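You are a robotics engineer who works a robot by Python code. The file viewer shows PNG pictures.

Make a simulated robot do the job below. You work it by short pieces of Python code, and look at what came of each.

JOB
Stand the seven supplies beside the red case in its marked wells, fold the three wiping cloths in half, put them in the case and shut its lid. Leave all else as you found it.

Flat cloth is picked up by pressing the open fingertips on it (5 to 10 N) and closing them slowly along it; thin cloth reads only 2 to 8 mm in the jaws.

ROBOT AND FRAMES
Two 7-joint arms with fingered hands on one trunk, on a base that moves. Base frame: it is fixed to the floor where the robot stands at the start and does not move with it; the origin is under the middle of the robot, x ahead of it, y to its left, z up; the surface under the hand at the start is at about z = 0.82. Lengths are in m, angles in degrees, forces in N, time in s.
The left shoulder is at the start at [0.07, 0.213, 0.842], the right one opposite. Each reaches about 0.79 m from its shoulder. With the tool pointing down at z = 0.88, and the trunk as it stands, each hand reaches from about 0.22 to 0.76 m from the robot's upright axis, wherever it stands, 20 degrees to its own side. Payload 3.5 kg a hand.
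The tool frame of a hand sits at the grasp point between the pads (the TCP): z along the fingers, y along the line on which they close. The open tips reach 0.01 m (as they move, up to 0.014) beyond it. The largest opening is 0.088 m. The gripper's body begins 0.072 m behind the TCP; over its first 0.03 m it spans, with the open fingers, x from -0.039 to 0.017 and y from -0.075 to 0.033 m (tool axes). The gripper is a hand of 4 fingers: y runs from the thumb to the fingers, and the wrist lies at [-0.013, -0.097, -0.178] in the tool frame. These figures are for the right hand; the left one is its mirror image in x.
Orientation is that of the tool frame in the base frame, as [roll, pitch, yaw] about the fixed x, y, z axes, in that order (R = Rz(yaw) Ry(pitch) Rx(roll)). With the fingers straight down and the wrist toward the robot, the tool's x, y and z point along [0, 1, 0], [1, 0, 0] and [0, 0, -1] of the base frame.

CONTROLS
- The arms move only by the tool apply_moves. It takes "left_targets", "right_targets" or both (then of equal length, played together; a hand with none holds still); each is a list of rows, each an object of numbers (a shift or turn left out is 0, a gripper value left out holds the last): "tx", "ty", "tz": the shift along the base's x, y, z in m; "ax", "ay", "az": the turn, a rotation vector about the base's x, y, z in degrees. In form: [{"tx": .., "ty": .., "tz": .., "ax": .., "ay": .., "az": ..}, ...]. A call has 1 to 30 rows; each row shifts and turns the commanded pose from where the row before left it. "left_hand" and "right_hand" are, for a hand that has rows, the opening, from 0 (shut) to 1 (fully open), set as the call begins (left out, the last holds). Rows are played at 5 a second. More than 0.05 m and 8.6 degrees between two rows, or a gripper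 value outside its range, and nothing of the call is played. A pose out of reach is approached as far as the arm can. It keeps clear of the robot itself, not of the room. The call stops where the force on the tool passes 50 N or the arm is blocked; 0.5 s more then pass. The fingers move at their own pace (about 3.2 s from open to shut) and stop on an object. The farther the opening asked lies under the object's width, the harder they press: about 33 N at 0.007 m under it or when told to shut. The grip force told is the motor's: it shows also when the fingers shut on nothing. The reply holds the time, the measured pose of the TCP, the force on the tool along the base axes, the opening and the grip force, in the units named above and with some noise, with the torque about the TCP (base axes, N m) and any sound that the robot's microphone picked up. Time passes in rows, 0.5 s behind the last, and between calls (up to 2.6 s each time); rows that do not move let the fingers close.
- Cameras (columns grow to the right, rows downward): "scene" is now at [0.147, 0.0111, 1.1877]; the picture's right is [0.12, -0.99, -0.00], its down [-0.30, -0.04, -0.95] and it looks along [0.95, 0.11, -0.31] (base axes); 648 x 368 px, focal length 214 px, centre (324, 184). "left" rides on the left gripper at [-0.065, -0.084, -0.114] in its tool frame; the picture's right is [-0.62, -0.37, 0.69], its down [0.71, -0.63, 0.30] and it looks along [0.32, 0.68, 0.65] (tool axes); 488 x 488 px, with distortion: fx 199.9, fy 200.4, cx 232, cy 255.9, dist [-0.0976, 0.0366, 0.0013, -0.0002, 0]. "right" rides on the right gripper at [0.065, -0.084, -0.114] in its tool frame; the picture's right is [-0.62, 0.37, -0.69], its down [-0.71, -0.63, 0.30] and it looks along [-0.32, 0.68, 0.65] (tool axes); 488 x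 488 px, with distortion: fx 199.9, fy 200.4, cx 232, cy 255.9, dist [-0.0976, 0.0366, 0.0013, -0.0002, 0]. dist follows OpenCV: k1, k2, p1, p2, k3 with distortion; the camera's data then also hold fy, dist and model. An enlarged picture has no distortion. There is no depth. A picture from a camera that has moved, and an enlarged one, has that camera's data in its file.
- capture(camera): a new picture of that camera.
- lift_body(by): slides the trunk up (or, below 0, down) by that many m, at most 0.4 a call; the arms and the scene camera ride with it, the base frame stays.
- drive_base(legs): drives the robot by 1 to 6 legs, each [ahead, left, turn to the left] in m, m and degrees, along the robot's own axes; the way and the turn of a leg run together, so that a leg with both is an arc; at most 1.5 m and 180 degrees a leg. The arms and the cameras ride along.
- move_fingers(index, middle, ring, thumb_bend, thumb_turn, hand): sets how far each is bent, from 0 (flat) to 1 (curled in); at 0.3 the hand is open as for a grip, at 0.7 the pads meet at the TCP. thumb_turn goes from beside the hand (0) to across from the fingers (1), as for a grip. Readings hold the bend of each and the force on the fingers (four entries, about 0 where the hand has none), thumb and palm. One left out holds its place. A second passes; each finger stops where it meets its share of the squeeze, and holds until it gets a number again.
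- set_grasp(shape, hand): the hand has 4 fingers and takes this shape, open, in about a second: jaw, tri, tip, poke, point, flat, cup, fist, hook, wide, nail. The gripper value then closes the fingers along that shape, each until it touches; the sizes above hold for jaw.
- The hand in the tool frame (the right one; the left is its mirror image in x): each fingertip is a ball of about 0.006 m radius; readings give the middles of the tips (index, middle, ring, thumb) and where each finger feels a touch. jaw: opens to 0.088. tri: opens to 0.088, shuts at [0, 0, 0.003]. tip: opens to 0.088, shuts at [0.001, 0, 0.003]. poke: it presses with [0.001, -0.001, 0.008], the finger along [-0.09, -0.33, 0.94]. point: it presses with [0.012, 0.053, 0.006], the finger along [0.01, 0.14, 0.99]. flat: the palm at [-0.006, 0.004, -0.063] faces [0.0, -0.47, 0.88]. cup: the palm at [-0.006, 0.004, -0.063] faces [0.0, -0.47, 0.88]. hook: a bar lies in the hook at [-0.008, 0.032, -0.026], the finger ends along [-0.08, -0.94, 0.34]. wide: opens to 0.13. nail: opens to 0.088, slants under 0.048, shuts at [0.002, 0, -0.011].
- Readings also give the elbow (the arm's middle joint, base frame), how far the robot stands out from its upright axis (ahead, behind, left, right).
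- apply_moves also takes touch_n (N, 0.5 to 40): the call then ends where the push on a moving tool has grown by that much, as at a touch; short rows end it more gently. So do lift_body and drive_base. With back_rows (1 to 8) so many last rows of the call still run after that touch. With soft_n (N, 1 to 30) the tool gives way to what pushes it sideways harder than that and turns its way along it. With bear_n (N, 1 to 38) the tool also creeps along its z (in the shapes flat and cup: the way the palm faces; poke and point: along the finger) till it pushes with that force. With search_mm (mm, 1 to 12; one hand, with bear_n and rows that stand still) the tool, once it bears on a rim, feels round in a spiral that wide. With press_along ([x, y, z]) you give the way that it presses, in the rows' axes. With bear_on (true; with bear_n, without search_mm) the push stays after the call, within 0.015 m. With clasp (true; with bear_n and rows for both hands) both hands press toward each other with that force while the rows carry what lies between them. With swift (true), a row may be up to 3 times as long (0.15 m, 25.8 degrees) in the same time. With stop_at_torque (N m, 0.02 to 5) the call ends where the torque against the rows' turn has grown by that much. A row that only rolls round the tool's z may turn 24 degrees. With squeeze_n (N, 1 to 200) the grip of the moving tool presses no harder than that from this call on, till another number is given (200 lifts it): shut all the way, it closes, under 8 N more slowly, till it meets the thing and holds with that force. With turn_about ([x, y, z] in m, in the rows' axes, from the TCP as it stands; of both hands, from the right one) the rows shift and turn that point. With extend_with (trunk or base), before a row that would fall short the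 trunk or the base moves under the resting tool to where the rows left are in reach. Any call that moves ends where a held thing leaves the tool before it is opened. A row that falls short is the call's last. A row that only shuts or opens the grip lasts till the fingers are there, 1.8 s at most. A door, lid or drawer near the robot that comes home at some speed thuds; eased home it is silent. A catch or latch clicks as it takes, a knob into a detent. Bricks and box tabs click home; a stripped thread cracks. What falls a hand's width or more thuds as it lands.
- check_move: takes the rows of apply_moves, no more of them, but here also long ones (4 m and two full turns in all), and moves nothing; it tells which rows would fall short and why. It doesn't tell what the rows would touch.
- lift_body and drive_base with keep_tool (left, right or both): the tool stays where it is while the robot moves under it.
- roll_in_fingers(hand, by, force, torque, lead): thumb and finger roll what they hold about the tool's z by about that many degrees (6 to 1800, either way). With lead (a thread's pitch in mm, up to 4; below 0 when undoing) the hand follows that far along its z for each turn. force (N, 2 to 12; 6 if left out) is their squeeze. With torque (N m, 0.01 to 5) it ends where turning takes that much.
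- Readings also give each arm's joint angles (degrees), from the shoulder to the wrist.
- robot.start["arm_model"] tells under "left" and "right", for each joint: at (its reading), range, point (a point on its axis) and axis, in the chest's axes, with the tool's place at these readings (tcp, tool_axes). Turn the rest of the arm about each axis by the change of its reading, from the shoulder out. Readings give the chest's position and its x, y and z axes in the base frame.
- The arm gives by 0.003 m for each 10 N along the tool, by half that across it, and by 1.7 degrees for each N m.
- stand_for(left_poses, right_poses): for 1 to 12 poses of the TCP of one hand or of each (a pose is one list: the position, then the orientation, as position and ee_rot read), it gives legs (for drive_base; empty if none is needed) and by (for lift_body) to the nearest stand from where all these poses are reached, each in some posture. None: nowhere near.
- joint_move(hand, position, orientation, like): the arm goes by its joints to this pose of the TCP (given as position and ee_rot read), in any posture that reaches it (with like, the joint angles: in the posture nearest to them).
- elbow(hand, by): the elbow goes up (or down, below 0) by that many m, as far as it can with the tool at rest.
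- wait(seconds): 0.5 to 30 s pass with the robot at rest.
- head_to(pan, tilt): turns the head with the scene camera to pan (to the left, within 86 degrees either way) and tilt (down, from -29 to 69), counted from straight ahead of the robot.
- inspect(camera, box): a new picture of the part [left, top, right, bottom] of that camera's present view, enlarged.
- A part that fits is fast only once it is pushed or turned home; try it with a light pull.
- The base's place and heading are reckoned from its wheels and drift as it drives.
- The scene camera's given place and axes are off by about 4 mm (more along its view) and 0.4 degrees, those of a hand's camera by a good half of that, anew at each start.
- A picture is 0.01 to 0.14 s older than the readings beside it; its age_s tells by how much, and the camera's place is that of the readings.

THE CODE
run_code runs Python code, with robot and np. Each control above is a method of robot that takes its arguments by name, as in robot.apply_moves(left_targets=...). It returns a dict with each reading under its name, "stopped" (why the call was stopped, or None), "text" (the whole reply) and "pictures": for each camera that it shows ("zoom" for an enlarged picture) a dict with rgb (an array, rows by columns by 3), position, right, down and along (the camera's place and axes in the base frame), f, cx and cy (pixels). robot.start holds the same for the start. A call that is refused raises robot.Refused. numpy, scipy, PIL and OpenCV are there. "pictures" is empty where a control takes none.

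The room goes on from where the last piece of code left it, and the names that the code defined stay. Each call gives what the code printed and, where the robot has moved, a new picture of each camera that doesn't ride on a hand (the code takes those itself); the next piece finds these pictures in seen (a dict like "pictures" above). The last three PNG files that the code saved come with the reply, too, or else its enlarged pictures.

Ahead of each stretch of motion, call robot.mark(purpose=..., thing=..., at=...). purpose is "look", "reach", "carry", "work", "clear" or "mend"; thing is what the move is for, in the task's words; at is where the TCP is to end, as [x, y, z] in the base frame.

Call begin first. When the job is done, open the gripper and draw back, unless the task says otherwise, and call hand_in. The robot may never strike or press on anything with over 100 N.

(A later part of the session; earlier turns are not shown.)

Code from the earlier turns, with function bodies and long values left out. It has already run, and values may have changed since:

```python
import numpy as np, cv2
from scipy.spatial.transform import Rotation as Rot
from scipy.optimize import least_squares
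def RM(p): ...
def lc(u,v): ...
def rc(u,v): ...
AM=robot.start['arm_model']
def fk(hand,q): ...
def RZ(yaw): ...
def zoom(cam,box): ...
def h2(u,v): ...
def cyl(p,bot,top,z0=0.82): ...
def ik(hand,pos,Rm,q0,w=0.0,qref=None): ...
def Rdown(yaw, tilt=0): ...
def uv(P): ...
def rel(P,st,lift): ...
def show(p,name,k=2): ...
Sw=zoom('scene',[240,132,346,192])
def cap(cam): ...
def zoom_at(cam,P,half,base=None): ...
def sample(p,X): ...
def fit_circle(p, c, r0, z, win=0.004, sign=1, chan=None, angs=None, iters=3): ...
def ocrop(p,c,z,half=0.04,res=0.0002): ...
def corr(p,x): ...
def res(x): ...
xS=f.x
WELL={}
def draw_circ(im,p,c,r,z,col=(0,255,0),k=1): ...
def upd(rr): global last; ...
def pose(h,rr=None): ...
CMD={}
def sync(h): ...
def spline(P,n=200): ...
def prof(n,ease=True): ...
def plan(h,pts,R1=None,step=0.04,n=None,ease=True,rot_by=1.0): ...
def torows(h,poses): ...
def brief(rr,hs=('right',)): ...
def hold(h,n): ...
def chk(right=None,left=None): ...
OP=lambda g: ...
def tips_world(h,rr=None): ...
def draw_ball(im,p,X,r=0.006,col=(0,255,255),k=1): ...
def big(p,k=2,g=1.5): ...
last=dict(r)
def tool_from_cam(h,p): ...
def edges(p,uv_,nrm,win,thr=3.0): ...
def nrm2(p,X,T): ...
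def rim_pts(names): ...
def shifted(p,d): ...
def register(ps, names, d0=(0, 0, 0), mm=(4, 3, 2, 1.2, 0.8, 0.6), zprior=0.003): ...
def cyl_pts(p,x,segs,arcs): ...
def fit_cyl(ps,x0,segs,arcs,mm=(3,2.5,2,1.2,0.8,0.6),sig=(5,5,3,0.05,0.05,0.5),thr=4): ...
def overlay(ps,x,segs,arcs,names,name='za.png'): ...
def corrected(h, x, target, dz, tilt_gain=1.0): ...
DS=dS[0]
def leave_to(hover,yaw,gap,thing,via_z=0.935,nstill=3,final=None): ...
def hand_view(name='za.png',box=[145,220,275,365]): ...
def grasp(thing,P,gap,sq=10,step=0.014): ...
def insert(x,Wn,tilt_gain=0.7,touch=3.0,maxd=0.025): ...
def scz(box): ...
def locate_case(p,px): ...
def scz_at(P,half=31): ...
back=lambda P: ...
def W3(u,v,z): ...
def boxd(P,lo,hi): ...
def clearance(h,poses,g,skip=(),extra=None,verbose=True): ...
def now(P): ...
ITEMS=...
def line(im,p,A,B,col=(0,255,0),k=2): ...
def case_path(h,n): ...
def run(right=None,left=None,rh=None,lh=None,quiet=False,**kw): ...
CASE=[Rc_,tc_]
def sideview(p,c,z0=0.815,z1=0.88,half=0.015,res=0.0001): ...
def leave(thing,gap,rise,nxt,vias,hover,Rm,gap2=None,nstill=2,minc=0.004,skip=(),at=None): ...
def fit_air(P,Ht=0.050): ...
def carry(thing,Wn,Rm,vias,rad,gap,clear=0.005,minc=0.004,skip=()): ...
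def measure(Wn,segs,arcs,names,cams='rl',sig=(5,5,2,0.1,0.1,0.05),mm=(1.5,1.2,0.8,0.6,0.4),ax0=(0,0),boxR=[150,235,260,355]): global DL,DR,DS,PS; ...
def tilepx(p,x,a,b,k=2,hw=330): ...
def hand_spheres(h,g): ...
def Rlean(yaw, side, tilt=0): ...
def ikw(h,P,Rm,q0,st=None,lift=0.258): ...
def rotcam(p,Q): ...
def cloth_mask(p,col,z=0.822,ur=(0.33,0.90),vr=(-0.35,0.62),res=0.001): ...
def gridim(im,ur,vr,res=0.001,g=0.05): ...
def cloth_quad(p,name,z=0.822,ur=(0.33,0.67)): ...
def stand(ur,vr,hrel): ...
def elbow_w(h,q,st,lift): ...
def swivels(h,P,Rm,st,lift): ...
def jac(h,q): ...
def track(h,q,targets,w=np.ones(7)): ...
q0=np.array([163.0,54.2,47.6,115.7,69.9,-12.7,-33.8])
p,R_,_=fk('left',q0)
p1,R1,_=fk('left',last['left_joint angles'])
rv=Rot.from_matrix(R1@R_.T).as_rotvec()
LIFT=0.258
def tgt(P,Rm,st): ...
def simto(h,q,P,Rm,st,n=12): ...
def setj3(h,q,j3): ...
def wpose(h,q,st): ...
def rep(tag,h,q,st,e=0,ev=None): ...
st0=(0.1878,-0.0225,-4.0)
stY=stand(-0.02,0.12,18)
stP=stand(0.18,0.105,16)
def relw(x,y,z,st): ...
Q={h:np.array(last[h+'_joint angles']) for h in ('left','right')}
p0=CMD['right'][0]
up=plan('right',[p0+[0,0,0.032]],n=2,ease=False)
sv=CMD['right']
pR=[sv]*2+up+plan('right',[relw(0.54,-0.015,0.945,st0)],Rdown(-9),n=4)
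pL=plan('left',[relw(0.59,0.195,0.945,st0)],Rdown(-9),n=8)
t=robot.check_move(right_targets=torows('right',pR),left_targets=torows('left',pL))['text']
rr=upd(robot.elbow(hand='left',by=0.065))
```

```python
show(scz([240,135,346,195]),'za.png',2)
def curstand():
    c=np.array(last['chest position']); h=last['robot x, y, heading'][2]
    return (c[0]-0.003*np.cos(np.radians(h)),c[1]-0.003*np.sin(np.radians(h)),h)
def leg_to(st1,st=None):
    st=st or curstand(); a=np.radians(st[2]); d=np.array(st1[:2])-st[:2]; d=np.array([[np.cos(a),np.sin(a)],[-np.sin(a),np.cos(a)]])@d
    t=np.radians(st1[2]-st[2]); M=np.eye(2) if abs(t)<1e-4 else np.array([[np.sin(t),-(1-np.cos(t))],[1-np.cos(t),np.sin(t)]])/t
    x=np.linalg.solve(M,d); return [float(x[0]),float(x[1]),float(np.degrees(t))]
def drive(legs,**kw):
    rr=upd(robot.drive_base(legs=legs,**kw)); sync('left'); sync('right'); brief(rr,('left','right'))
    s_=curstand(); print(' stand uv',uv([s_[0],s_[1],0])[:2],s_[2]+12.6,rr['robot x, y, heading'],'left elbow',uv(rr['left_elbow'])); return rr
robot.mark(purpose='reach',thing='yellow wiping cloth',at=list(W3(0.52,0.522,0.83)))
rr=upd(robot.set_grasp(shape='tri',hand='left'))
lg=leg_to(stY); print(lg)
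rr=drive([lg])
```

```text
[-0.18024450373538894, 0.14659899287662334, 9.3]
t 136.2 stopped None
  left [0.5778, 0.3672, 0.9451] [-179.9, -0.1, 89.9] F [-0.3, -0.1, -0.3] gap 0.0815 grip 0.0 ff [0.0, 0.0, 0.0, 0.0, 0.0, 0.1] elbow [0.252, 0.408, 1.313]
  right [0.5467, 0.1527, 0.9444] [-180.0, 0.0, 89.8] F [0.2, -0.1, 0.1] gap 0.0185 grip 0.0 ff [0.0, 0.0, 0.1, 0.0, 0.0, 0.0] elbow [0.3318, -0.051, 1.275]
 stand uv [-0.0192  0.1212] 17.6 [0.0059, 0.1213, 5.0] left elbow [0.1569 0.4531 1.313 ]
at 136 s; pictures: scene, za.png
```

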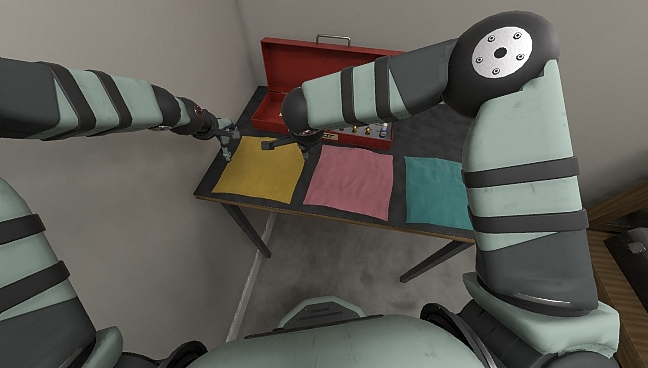

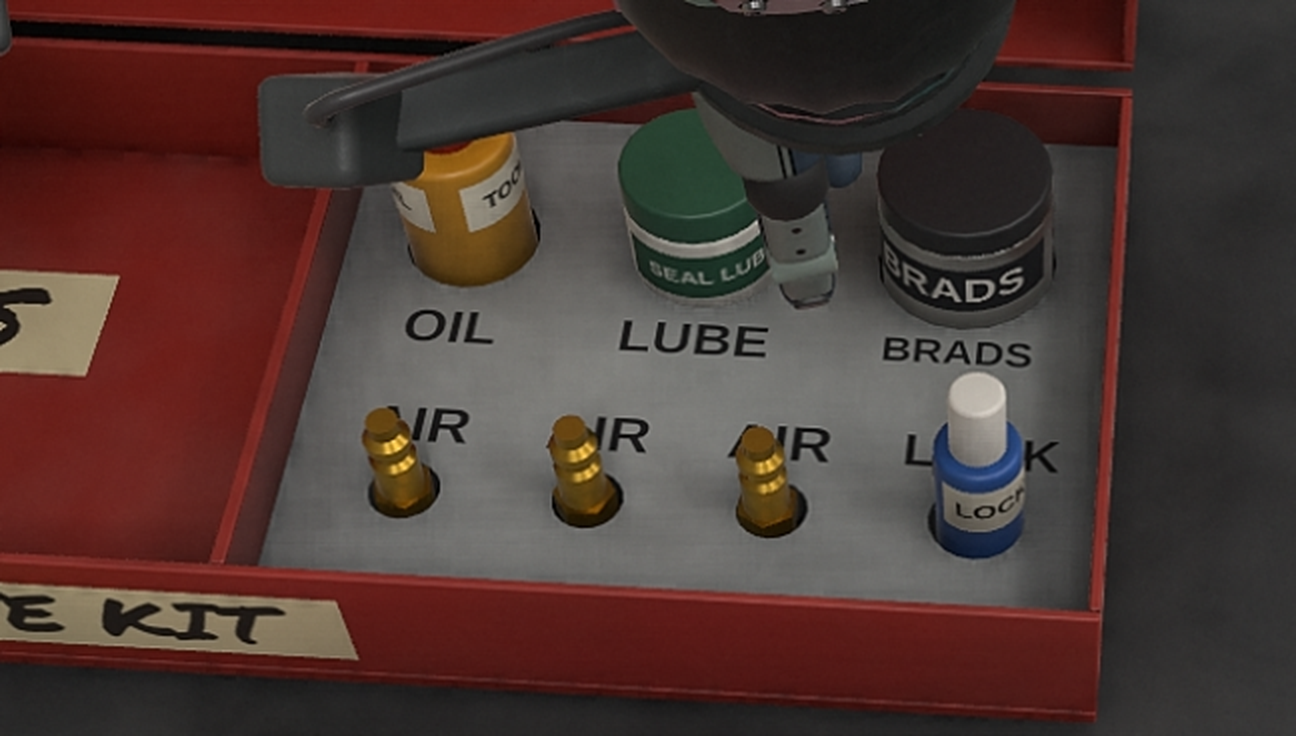

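```python
tC=RM(Sw)@(xS[:3]+DS); rC=RM(Sw)@xS[3:]
def sfix(p): return corr(p,np.r_[RM(p).T@tC,RM(p).T@rC])
def tops(ur=(0.33,0.90),vr=(0.15,0.65),z=0.822,box=None,name='za.png',res=0.0008):
    ps=[sfix(zoom('scene',box) if box else cap('scene')),cap('left'),cap('right')]
    ims=[]
    for p in ps:
        im,_,_=cloth_mask(p,None,z,ur,vr,res); im=gridim(np.clip(im*1.3,0,255).astype(np.uint8),ur,vr,res)
        for h in ('left','right'):
            t=uv(pose(h)[0]); cv2.drawMarker(im,(int((vr[1]-t[1])/res),int((ur[1]-t[0])/res)),(255,0,255),cv2.MARKER_CROSS,12,1)
        ims.append(im)
    show(np.hstack(ims),name,1); return ps
ps=tops(ur=(0.33,0.75),box=[180,100,400,225])
Sz=ps[0]
for n in ('yellow','pink'):
    m,UU,VV,q=cloth_quad(Sz,n); print(n,q.round(3).tolist())
show(np.hstack([ps[1]['rgb'],ps[2]['rgb']]),'zb.png',2)
```

```text
yellow [[0.646, 0.557], [0.644, 0.347], [0.392, 0.307], [0.392, 0.559]]
pink [[0.65, 0.25], [0.637, 0.001], [0.384, 0.017], [0.398, 0.268]]
at 139 s; pictures: za.png, zb.png
```

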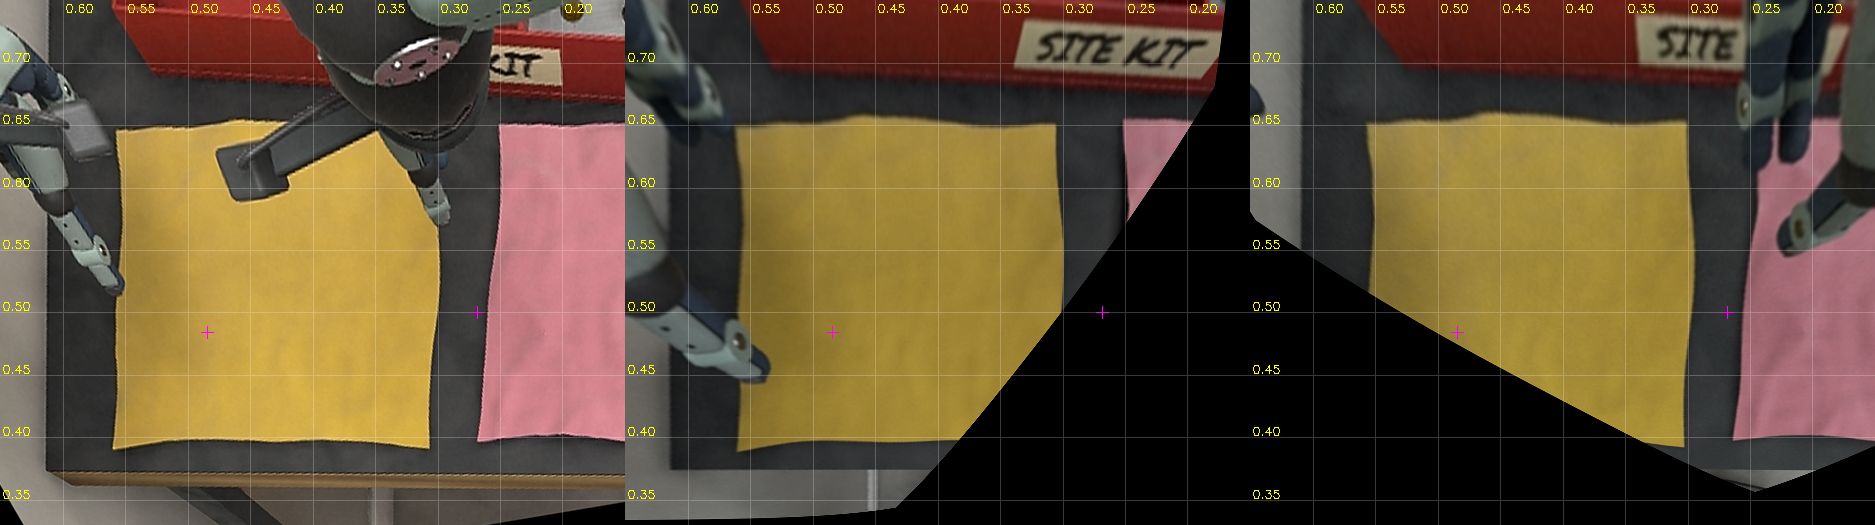

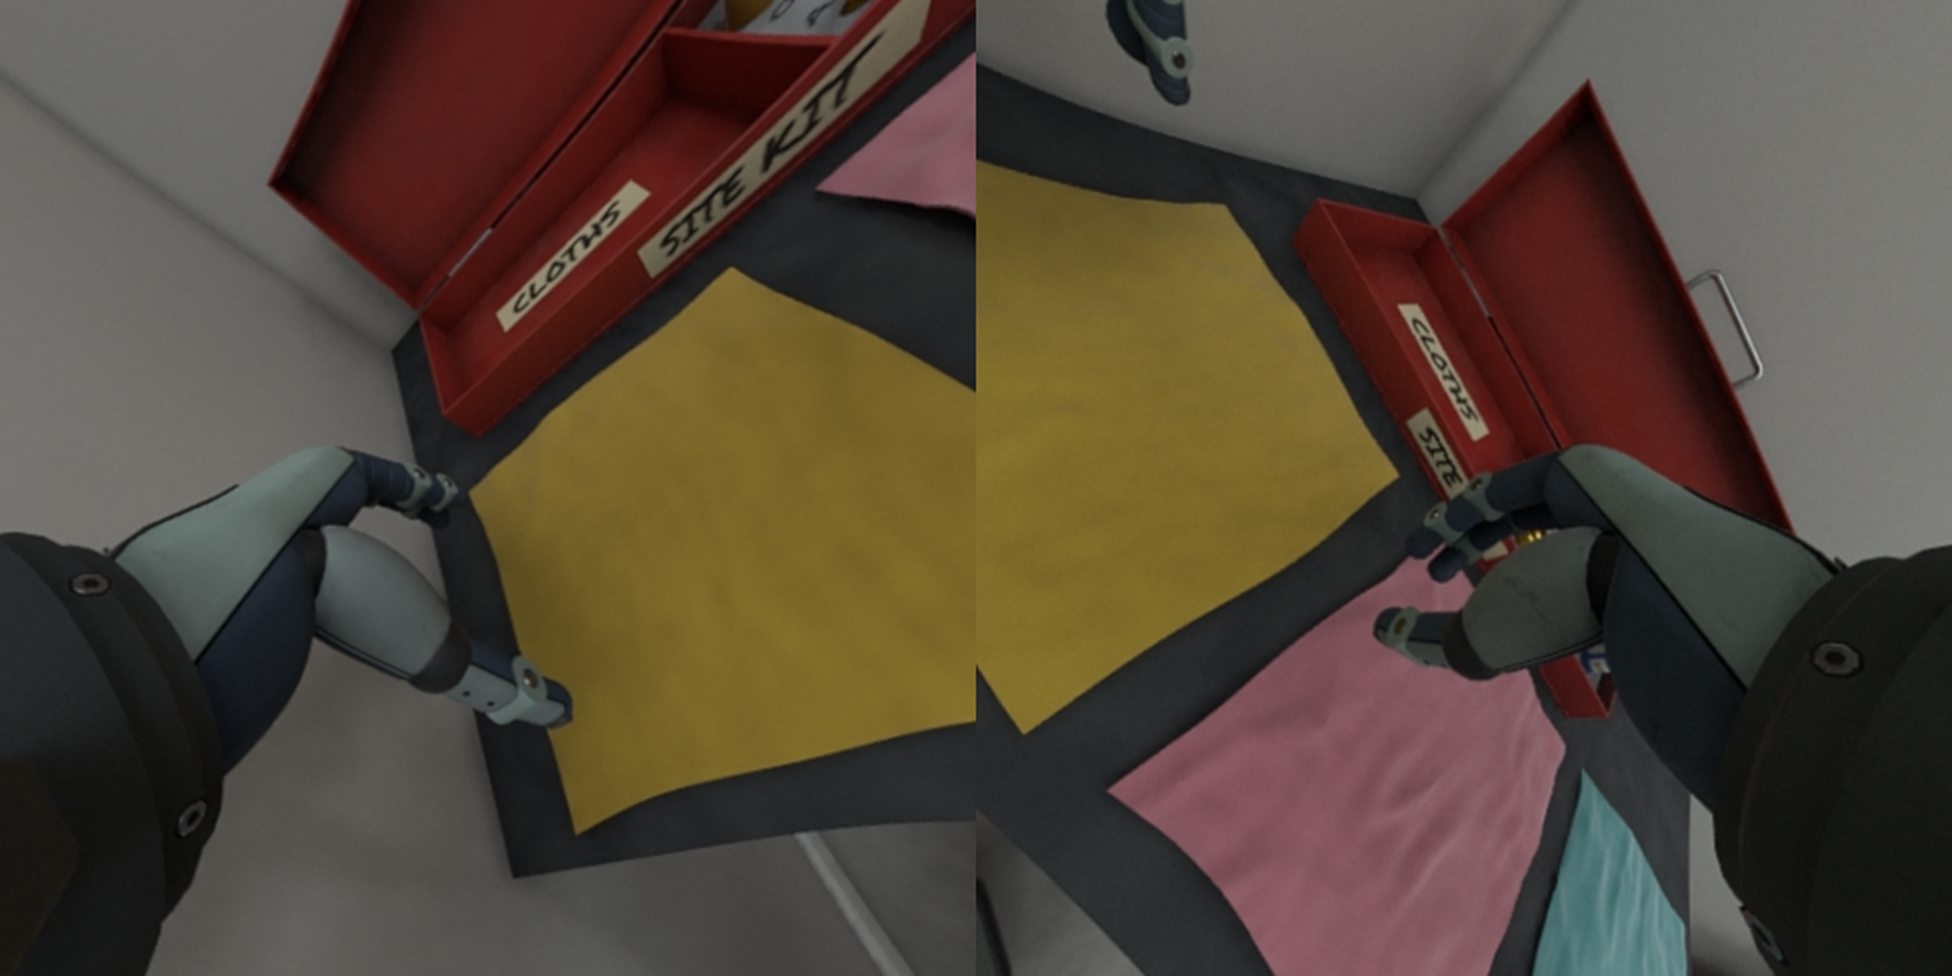

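```python
CASEW=[CASE[0].copy(),CASE[1].copy()]
def to_cloth(name,Lp,Rp,yaw,gap=0.045,zh=0.8375):
    Rm=Rdown(-12.6+yaw); Lp=W3(*Lp,zh); Rp=W3(*Rp,zh)
    ptsL=[np.r_[Lp[:2],0.875],Lp]; ptsR=[np.r_[Rp[:2],0.875],Rp]
    n=max(len(plan('left',ptsL,Rm,step=0.03)),len(plan('right',ptsR,Rm,step=0.03)),7)
    pL=plan('left',ptsL,Rm,n=n,rot_by=0.8); pR=plan('right',ptsR,Rm,n=n,rot_by=0.8)
    c=min(clearance('left',pL,0.06,skip=('table',)),clearance('right',pR,0.06,skip=('table',)))
    q,e,ev=simto('left',np.array(last['left_joint angles']),Lp,Rm,curstand()); print('elbow v max',ev)
    t=robot.check_move(right_targets=torows('right',pR),left_targets=torows('left',pL))['text']
    if 'every row is in reach' not in t or c<0.008 or ev>0.51: print(t); raise RuntimeError('not moved')
    robot.mark(purpose='reach',thing=name+' wiping cloth',at=list(Rp-[0,0,0.005]))
    return run(right=pR,left=pL,rh=OP(gap),lh=OP(gap))
rr=to_cloth('yellow',(0.522,0.524),(0.523,0.328),8)
rr=run(right=hold('right',4),left=hold('left',4),bear_n=6.5)
print(rr['left_fingertips'],rr['right_fingertips'])
def handpics(name='zb.png',half=75):
    a=zoom('left',[200-half+10,290-half,200+half+10,290+half]); b=zoom('right',[205-half,295-half,205+half,295+half])
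    show(np.hstack([big(a,2,1.3),big(b,2,1.3)]),name,1); return a,b
_=handpics()
```

```text
left clearance mm (row): {'wallL': (30, 5)}
right clearance mm (row): {}
elbow v max 0.4834888894462755
t 143.2 stopped None
  right [0.5816, 0.2059, 0.8373] [179.9, 0.0, 85.3] F [0.2, -0.3, 0.1] gap 0.043 grip 0.0 ff [0.0, 0.0, 0.1, 0.1, 0.0, 0.0] elbow [0.3549, 0.0279, 1.187]
  left [0.6234, 0.3977, 0.8377] [-180.0, 0.1, 85.7] F [-0.1, 0.1, -0.1] gap 0.0437 grip 0.1 ff [0.0, 0.0, 0.1, 0.1, 0.0, 0.1] elbow [0.3131, 0.425, 1.2242]
  > left joints allow a turn about the tool's z of: [70.0, -60.0]
  > right joints allow a turn about the tool's z of: [20.0, -120.0]
t 144.3 stopped None
  right [0.5815, 0.2062, 0.8327] [179.8, -0.1, 85.2] F [0.1, -0.1, 6.2] gap 0.0448 grip 0.0 ff [0.0, 0.0, 0.1, 0.1, 0.0, 0.0] elbow [0.3561, 0.0301, 1.1818]
  left [0.6239, 0.3981, 0.8357] [179.5, 0.0, 85.3] F [0.2, 1.0, 6.5] gap 0.0439 grip 0.0 ff [0.1, 0.0, 0.0, 0.1, 0.1, 0.1] elbow [0.3141, 0.4259, 1.2211]
  > left joints allow a turn about the tool's z of: [70.0, -60.0]
  > right joints allow a turn about the tool's z of: [10.0, -120.0]
[[-0.0076, 0.0283, 0.0031], [0.007, 0.0279, 0.0033], [0.021, -0.0056, -0.0458], [-0.0003, -0.0286, 0.0018]] [[0.0073, 0.0294, 0.0045], [-0.0065, 0.0279, 0.0033], [-0.0205, -0.0065, -0.0467], [0.0005, -0.0283, 0.0012]]
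at 144 s; pictures: scene, zb.png
```

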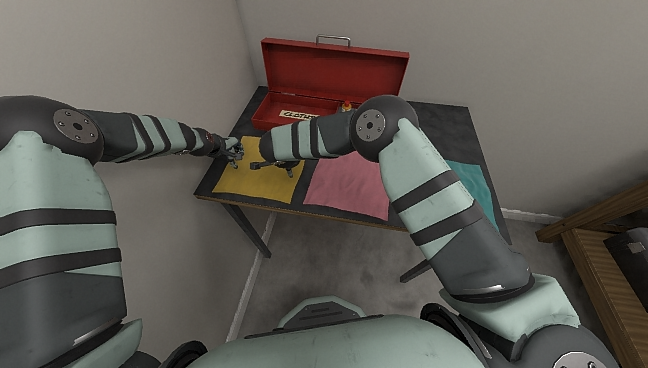

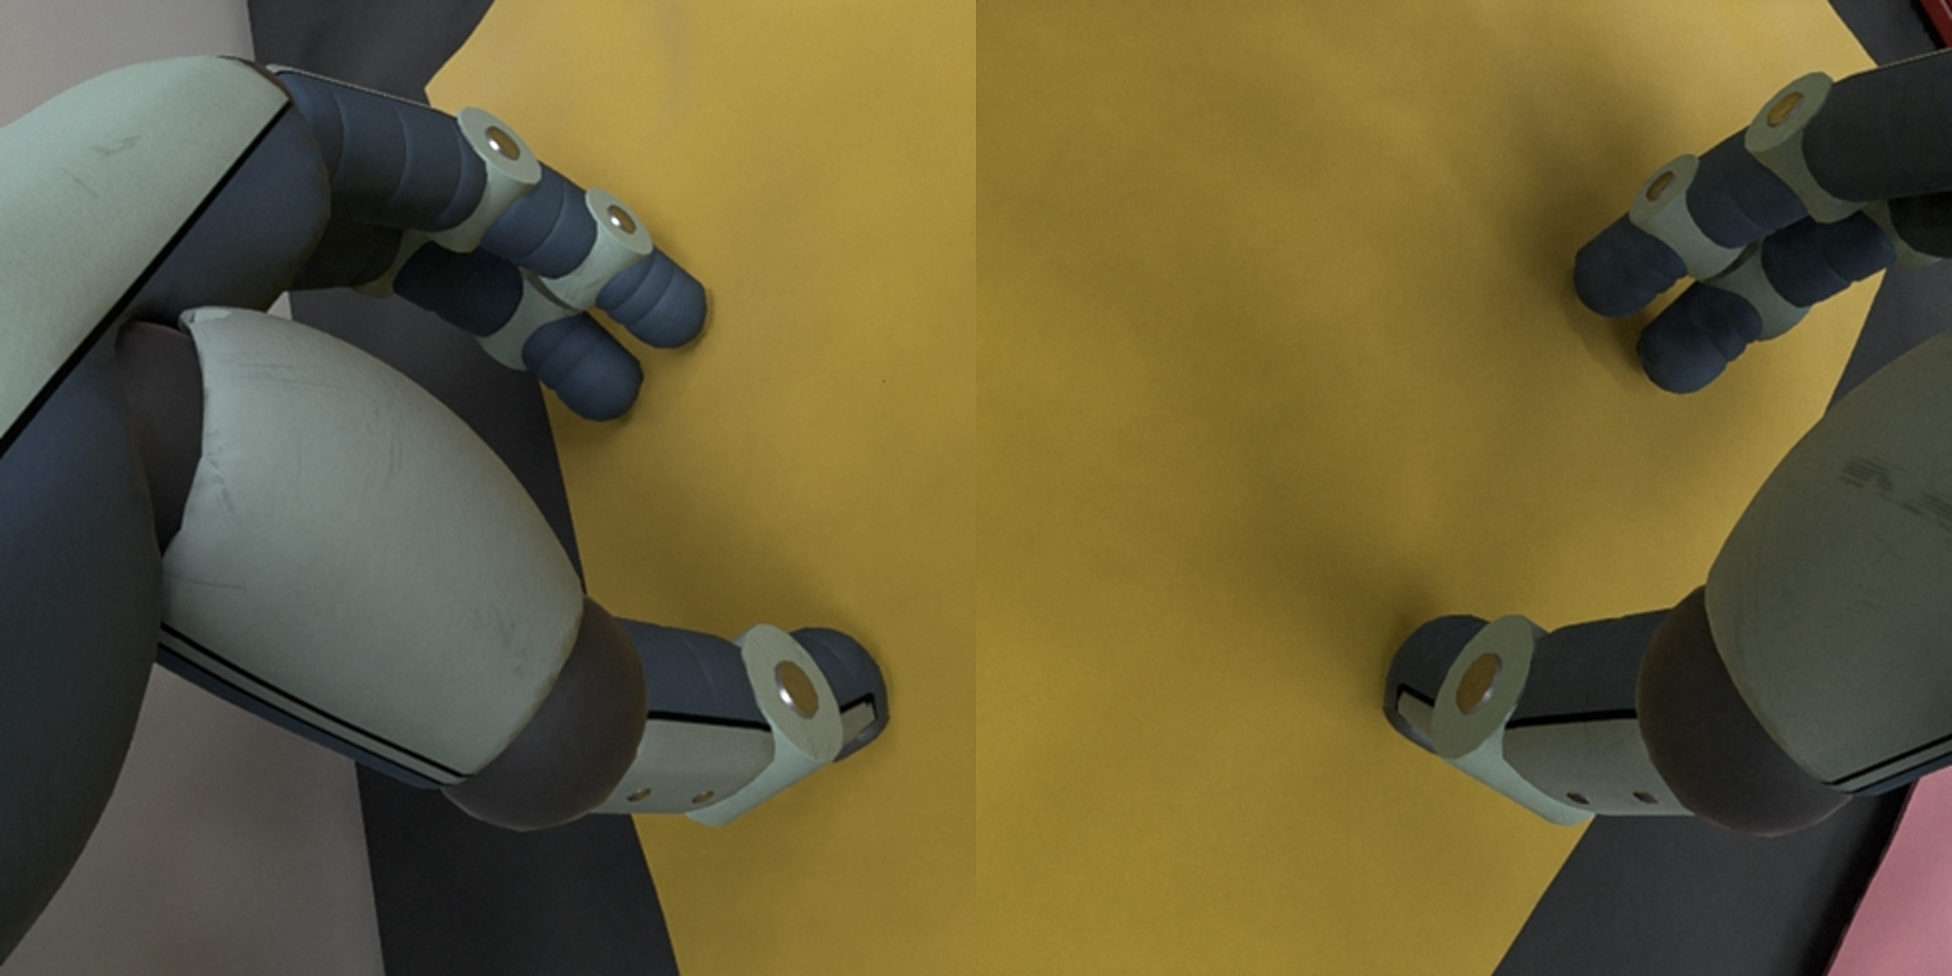

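```python
print(last['text'])
```

```text
time: 144.3
left_position: [0.6239, 0.3981, 0.8357]
left_ee_rot: [179.5, 0.0, 85.3]
left_wrist_force: [0.2, 1.0, 6.5]
left_mean force: [0.25, 0.57, 4.16]
left_ft_torque: [0.05, -0.16, 0.04]
left_finger_gap: 0.0439
left_grasp_force: 0.0
left_shape: tri
left_bend: [0.5, 0.5, 0.95, 0.51, 1.0]
left_finger forces: [0.1, 0.0, 0.0, 0.1, 0.1, 0.1]
left_fingertips: [[-0.0076, 0.0283, 0.0031], [0.007, 0.0279, 0.0033], [0.021, -0.0056, -0.0458], [-0.0003, -0.0286, 0.0018]]
left_joint angles: [120.5, 13.1, 9.0, 82.6, 1.7, -2.2, -21.9]
left_elbow: [0.3141, 0.4259, 1.2211]
right_position: [0.5815, 0.2062, 0.8327]
right_ee_rot: [179.8, -0.1, 85.2]
right_wrist_force: [0.1, -0.1, 6.2]
right_mean force: [0.41, -0.09, 3.12]
right_ft_torque: [-0.02, -0.08, 0.0]
right_finger_gap: 0.0448
right_grasp_force: 0.0
right_shape: tri
right_bend: [0.49, 0.5, 0.95, 0.5, 1.0]
right_finger forces: [0.0, 0.0, 0.1, 0.1, 0.0, 0.0]
right_fingertips: [[0.0073, 0.0294, 0.0045], [-0.0065, 0.0279, 0.0033], [-0.0205, -0.0065, -0.0467], [0.0005, -0.0283, 0.0012]]
right_joint angles: [111.1, -13.8, 46.8, 73.2, 54.3, 4.2, 9.7]
right_elbow: [0.3561, 0.0301, 1.1818]
left joints allow a turn about the tool's z of: [70.0, -60.0]
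right joints allow a turn about the tool's z of: [10.0, -120.0]
trunk travel left (down, up): [-0.662, 0.178]
robot x, y, heading: [0.0059, 0.1213, 5.0]
stands out: [0.7, 0.26, 0.33, 0.28]
chest position: [0.0093, 0.1228, 1.0992]
chest axes: [[0.9961, 0.0881, -0.0022], [-0.0881, 0.9961, -0.0008], [0.0021, 0.001, 1.0]]
head pan, tilt: [-7.9, 56.0]
at 144 s; pictures: none, as the robot has not moved
```

```python
robot.mark(purpose='work',thing='yellow wiping cloth',at=list(pose('right')[0]))
RL_=Rdown(-12.6+8,1.6); RR_=Rdown(-12.6+8,0.7)
pL=[(CMD['left'][0],RL_)]*3; pR=[(CMD['right'][0],RR_)]*3
rr=run(right=pR,left=pL,bear_n=7)
def share(h):
    F=np.array(last[h+'_wrist_force']); Tq=np.array(last[h+'_ft_torque']); Rm=pose(h)[1]
    return round(float(-(Tq@Rm[:,0])/max(F[2],0.1))*1000,1)
print(rr['left_ft_torque'],rr['right_ft_torque'],share('left'),share('right'))
```

```text
t 145.4 stopped None
  right [0.5814, 0.2066, 0.8329] [179.2, -0.1, 85.2] F [0.0, 0.1, 7.1] gap 0.0452 grip 0.1 ff [0.0, 0.0, 0.0, 0.1, 0.1, 0.1] elbow [0.356, 0.031, 1.182]
  left [0.6231, 0.3982, 0.8359] [178.2, -0.1, 85.4] F [-0.3, 0.3, 7.2] gap 0.0443 grip 0.1 ff [0.0, 0.0, 0.0, 0.0, 0.0, 0.0] elbow [0.3129, 0.427, 1.2221]
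  > left joints allow a turn about the tool's z of: [70.0, -60.0]
  > right joints allow a turn about the tool's z of: [10.0, -120.0]
[0.01, 0.15, 0.02] [-0.01, 0.17, 0.02] -20.9 -23.7
at 145 s; pictures: scene
```

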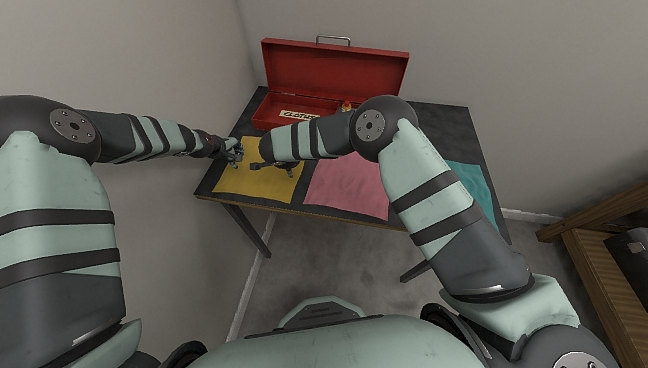

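```python
RL_=Rdown(-12.6+8,1.15); RR_=Rdown(-12.6+8,0.4)
pL=[(CMD['left'][0],RL_)]*12; pR=[(CMD['right'][0],RR_)]*12
rr=run(right=pR,left=pL,rh=0,lh=0,bear_n=7,squeeze_n=20)
print(rr['left_fingertips'],rr['right_fingertips'],share('left'),share('right'))
_=handpics()
ps=tops(ur=(0.33,0.75),box=[180,100,400,225])
```

```text
t 148.2 stopped stopped in row 12 (right hand): the held thing left the tool; the commanded pose is now the measured one
  right [0.5815, 0.2055, 0.8317] [179.2, -0.1, 85.1] F [0.6, -1.0, 4.0] gap 0.0002 grip 0.1 ff [0.1, 0.0, 0.0, 0.0, 0.0, 0.0] elbow [0.356, 0.0299, 1.183]
  left [0.6223, 0.3981, 0.8331] [178.8, -0.1, 85.3] F [0.2, -0.1, -0.1] gap 0.0034 grip 20.3 ff [0.0, 0.0, 0.1, 0.0, 0.0, 0.0] elbow [0.3129, 0.427, 1.2221]
  > left joints allow a turn about the tool's z of: [70.0, -60.0]
  > right joints allow a turn about the tool's z of: [10.0, -120.0]
  > stopped in row 12 (right hand): the held thing left the tool; the commanded pose is now the measured one
[[-0.0047, -0.007, 0.0], [0.0081, 0.0063, 0.0003], [0.0211, -0.0061, -0.0524], [0.0018, 0.0, -0.0023]] [[0.0071, -0.0023, 0.0022], [-0.0075, 0.0053, 0.0021], [-0.0205, -0.0065, -0.0467], [-0.0019, -0.0059, 0.0012]] -107.9 -14.7
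at 148 s; pictures: scene, zb.png, za.png
```

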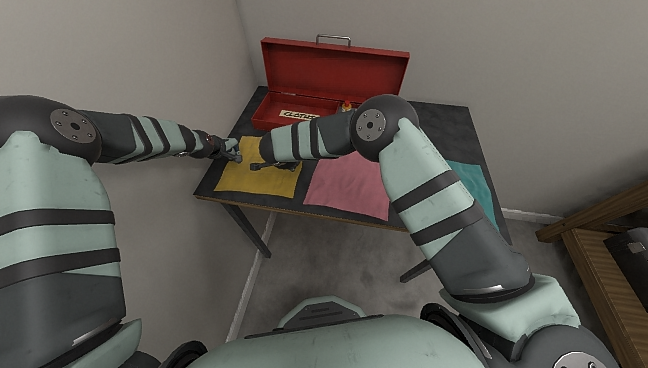

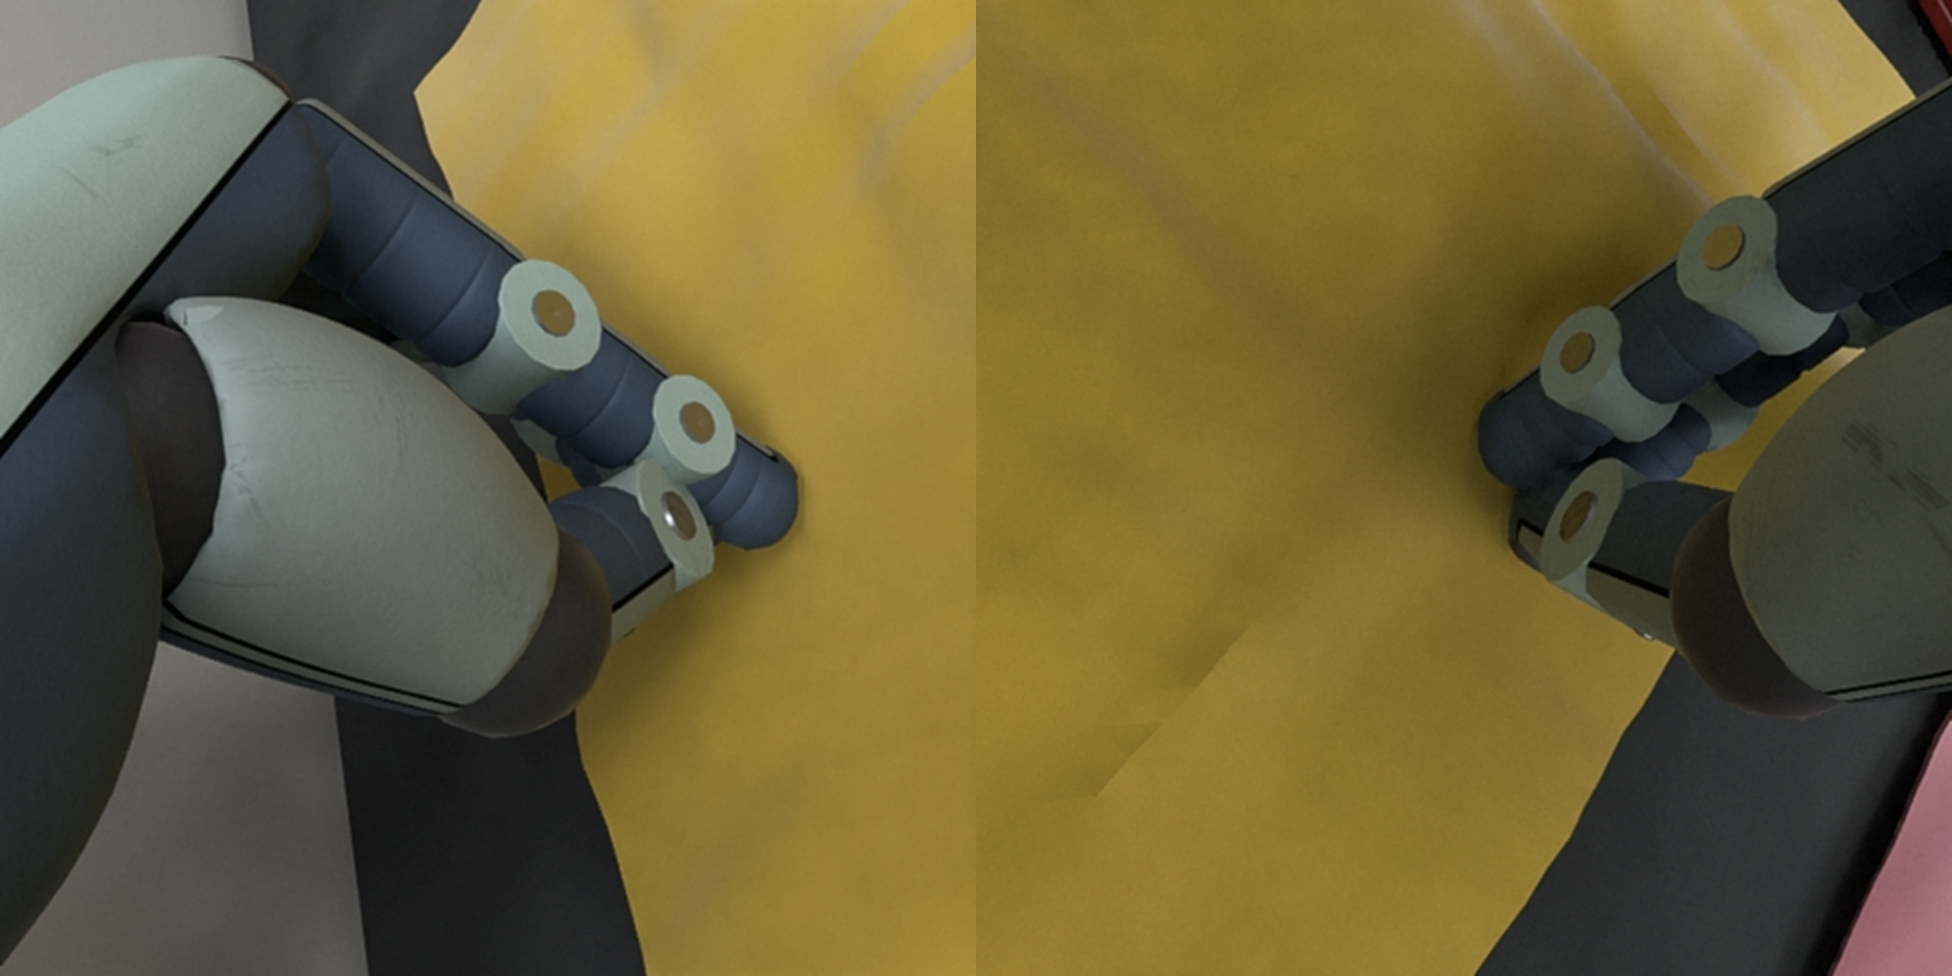

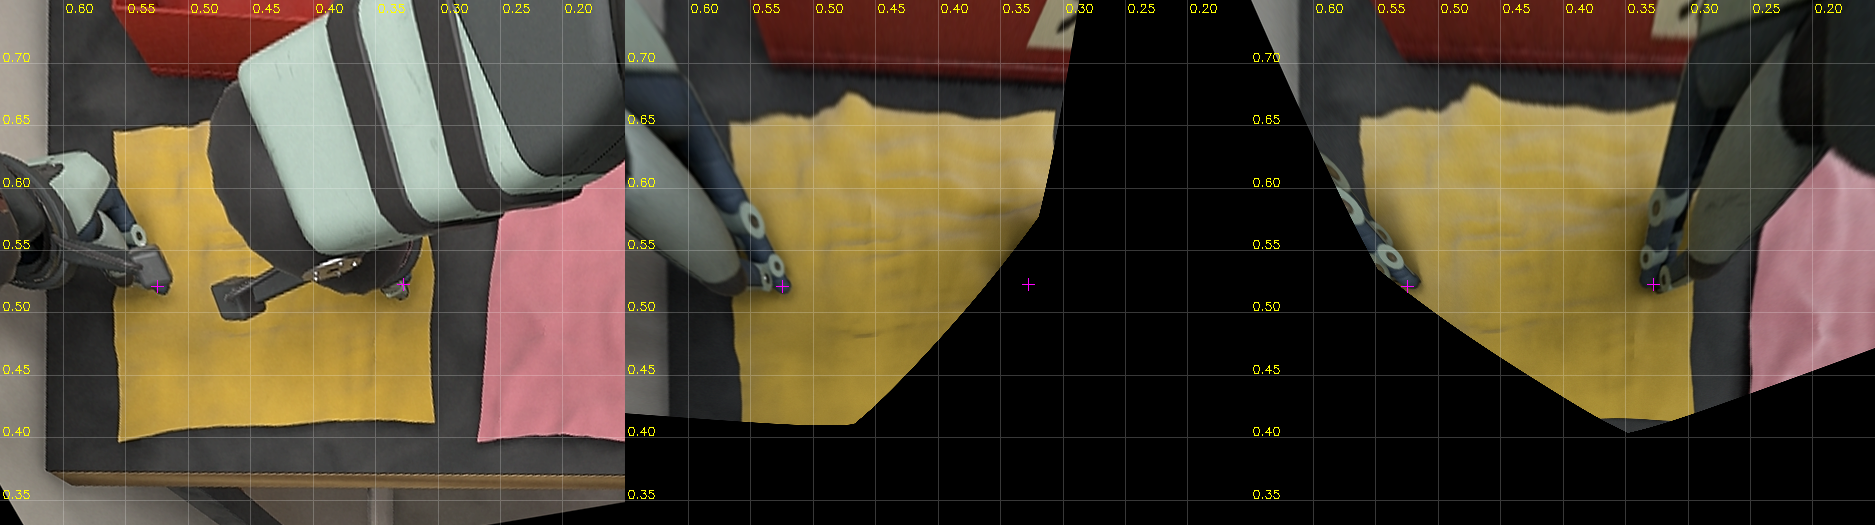

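```python
sync('left'); sync('right')
robot.mark(purpose='mend',thing='yellow wiping cloth',at=list(W3(0.533,0.328,0.833)))
RL_=Rdown(-12.6+8,0.8); RR_=Rdown(-12.6+8,0.3)
def lin(h,P,Rm,n): return plan(h,[P],Rm,n=n,ease=False)
rr=run(right=lin('right',CMD['right'][0]+[0,0,0.01],RR_,1),left=lin('left',CMD['left'][0]+[0,0,0.01],RL_,1),quiet=True)
pL=lin('left',W3(0.526,0.524,0.843),RL_,11); pR=lin('right',W3(0.533,0.329,0.841),RR_,11)
pL+=[(W3(0.526,0.524,0.8375),RL_)]; pR+=[(W3(0.533,0.329,0.835),RR_)]
rr=run(right=pR,left=pL,rh=OP(0.082),lh=OP(0.082))
rr=run(right=hold('right',5),left=hold('left',5),bear_n=10)
print(rr['left_fingertips'],rr['right_fingertips'],rr['left_ft_torque'],rr['right_ft_torque'],share('left'),share('right'))
_=handpics()
```

```text
t 152.8 stopped None
  right [0.5913, 0.2052, 0.8325] [179.7, 0.0, 85.6] F [-0.2, -0.1, 0.6] gap 0.0808 grip 0.1 ff [0.0, 0.0, 0.0, 0.0, 0.0, 0.0] elbow [0.3571, 0.03, 1.181]
  left [0.6287, 0.3971, 0.8368] [179.4, 0.0, 85.4] F [0.0, -0.2, -0.3] gap 0.0801 grip 0.1 ff [0.0, 0.0, 0.1, 0.0, 0.0, 0.1] elbow [0.3149, 0.4241, 1.2211]
  > left joints allow a turn about the tool's z of: [70.0, -60.0]
  > right joints allow a turn about the tool's z of: [10.0, -110.0]
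t 154.3 stopped None
  right [0.5916, 0.2052, 0.8319] [179.1, 0.0, 85.5] F [-1.6, -0.6, 11.4] gap 0.0826 grip 0.0 ff [0.1, 0.0, 0.1, 0.1, 0.0, 0.1] elbow [0.3569, 0.0321, 1.1769]
  left [0.6293, 0.3964, 0.8349] [178.5, -0.2, 85.4] F [-1.8, 1.0, 10.8] gap 0.0799 grip 0.1 ff [0.0, 0.0, 0.0, 0.1, 0.1, 0.0] elbow [0.3171, 0.4239, 1.216]
  > left joints allow a turn about the tool's z of: [70.0, -60.0]
  > right joints allow a turn about the tool's z of: [10.0, -120.0]
[[-0.0078, 0.0472, 0.0037], [0.0063, 0.0458, 0.0032], [0.0211, -0.0057, -0.0459], [-0.0003, -0.0487, 0.0018]] [[0.0069, 0.0453, 0.0033], [-0.0072, 0.0471, 0.0032], [-0.0207, -0.0059, -0.0471], [-0.0003, -0.0485, 0.0016]] [0.02, -0.23, 0.01] [-0.02, -0.17, 0.03] 21.1 15.0
at 154 s; pictures: scene, zb.png
```

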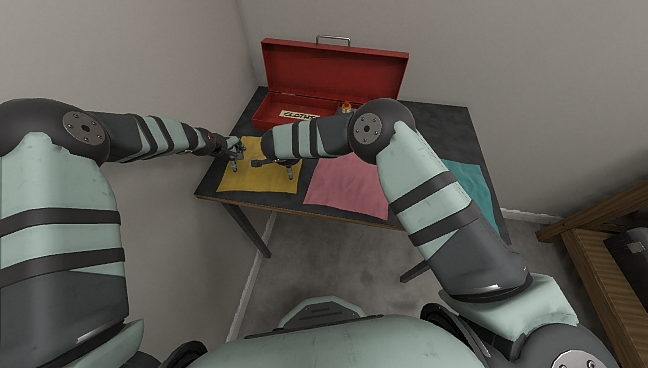

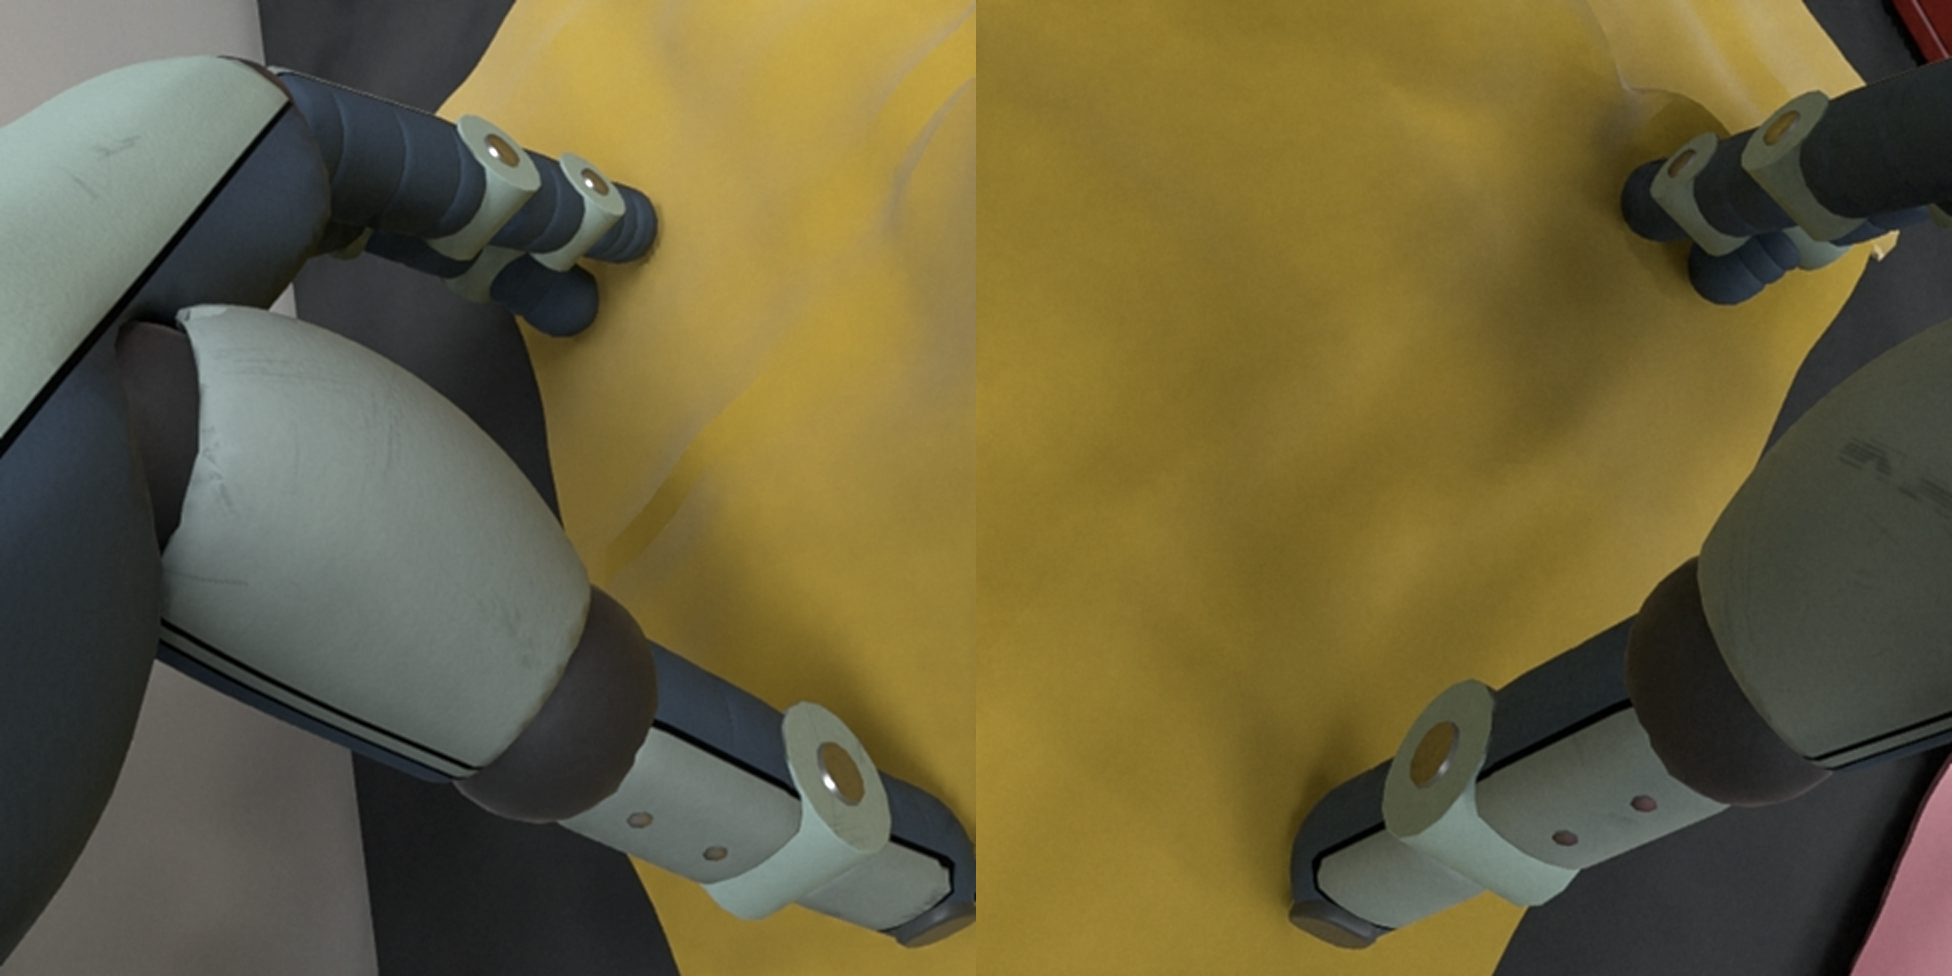

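```python
robot.mark(purpose='work',thing='yellow wiping cloth',at=list(pose('right')[0]))
rr=run(right=hold('right',6),left=hold('left',6),rh=OP(0.05),lh=OP(0.05),bear_n=10)
print(rr['left_fingertips'],rr['right_fingertips'],rr['left_ft_torque'],rr['right_ft_torque'],share('left'),share('right'))
_=handpics(); ps=tops(ur=(0.33,0.75),box=[180,100,400,225])
```

```text
t 156.8 stopped None
  right [0.5945, 0.2044, 0.8319] [179.2, -0.3, 85.4] F [2.9, -0.5, 10.9] gap 0.0221 grip 1.3 ff [0.0, 0.0, 0.0, 0.0, 0.1, 0.0] elbow [0.3571, 0.0309, 1.1771]
  left [0.6313, 0.3955, 0.8353] [178.5, 0.1, 85.4] F [2.5, 0.2, 10.3] gap 0.0238 grip 0.8 ff [0.0, 0.0, 0.0, 0.0, 0.0, 0.0] elbow [0.3169, 0.424, 1.2169]
  > left joints allow a turn about the tool's z of: [70.0, -60.0]
  > right joints allow a turn about the tool's z of: [10.0, -120.0]
[[-0.0071, 0.0182, 0.0029], [0.0073, 0.0173, 0.0033], [0.0207, -0.006, -0.0499], [0.0, -0.0132, 0.0011]] [[0.0066, 0.0118, 0.004], [-0.0075, 0.0192, 0.0023], [-0.0213, -0.0064, -0.0513], [0.0008, -0.0143, 0.0008]] [-0.1, -0.1, 0.01] [0.05, -0.11, -0.05] 10.5 9.7
at 157 s; pictures: scene, zb.png, za.png
```

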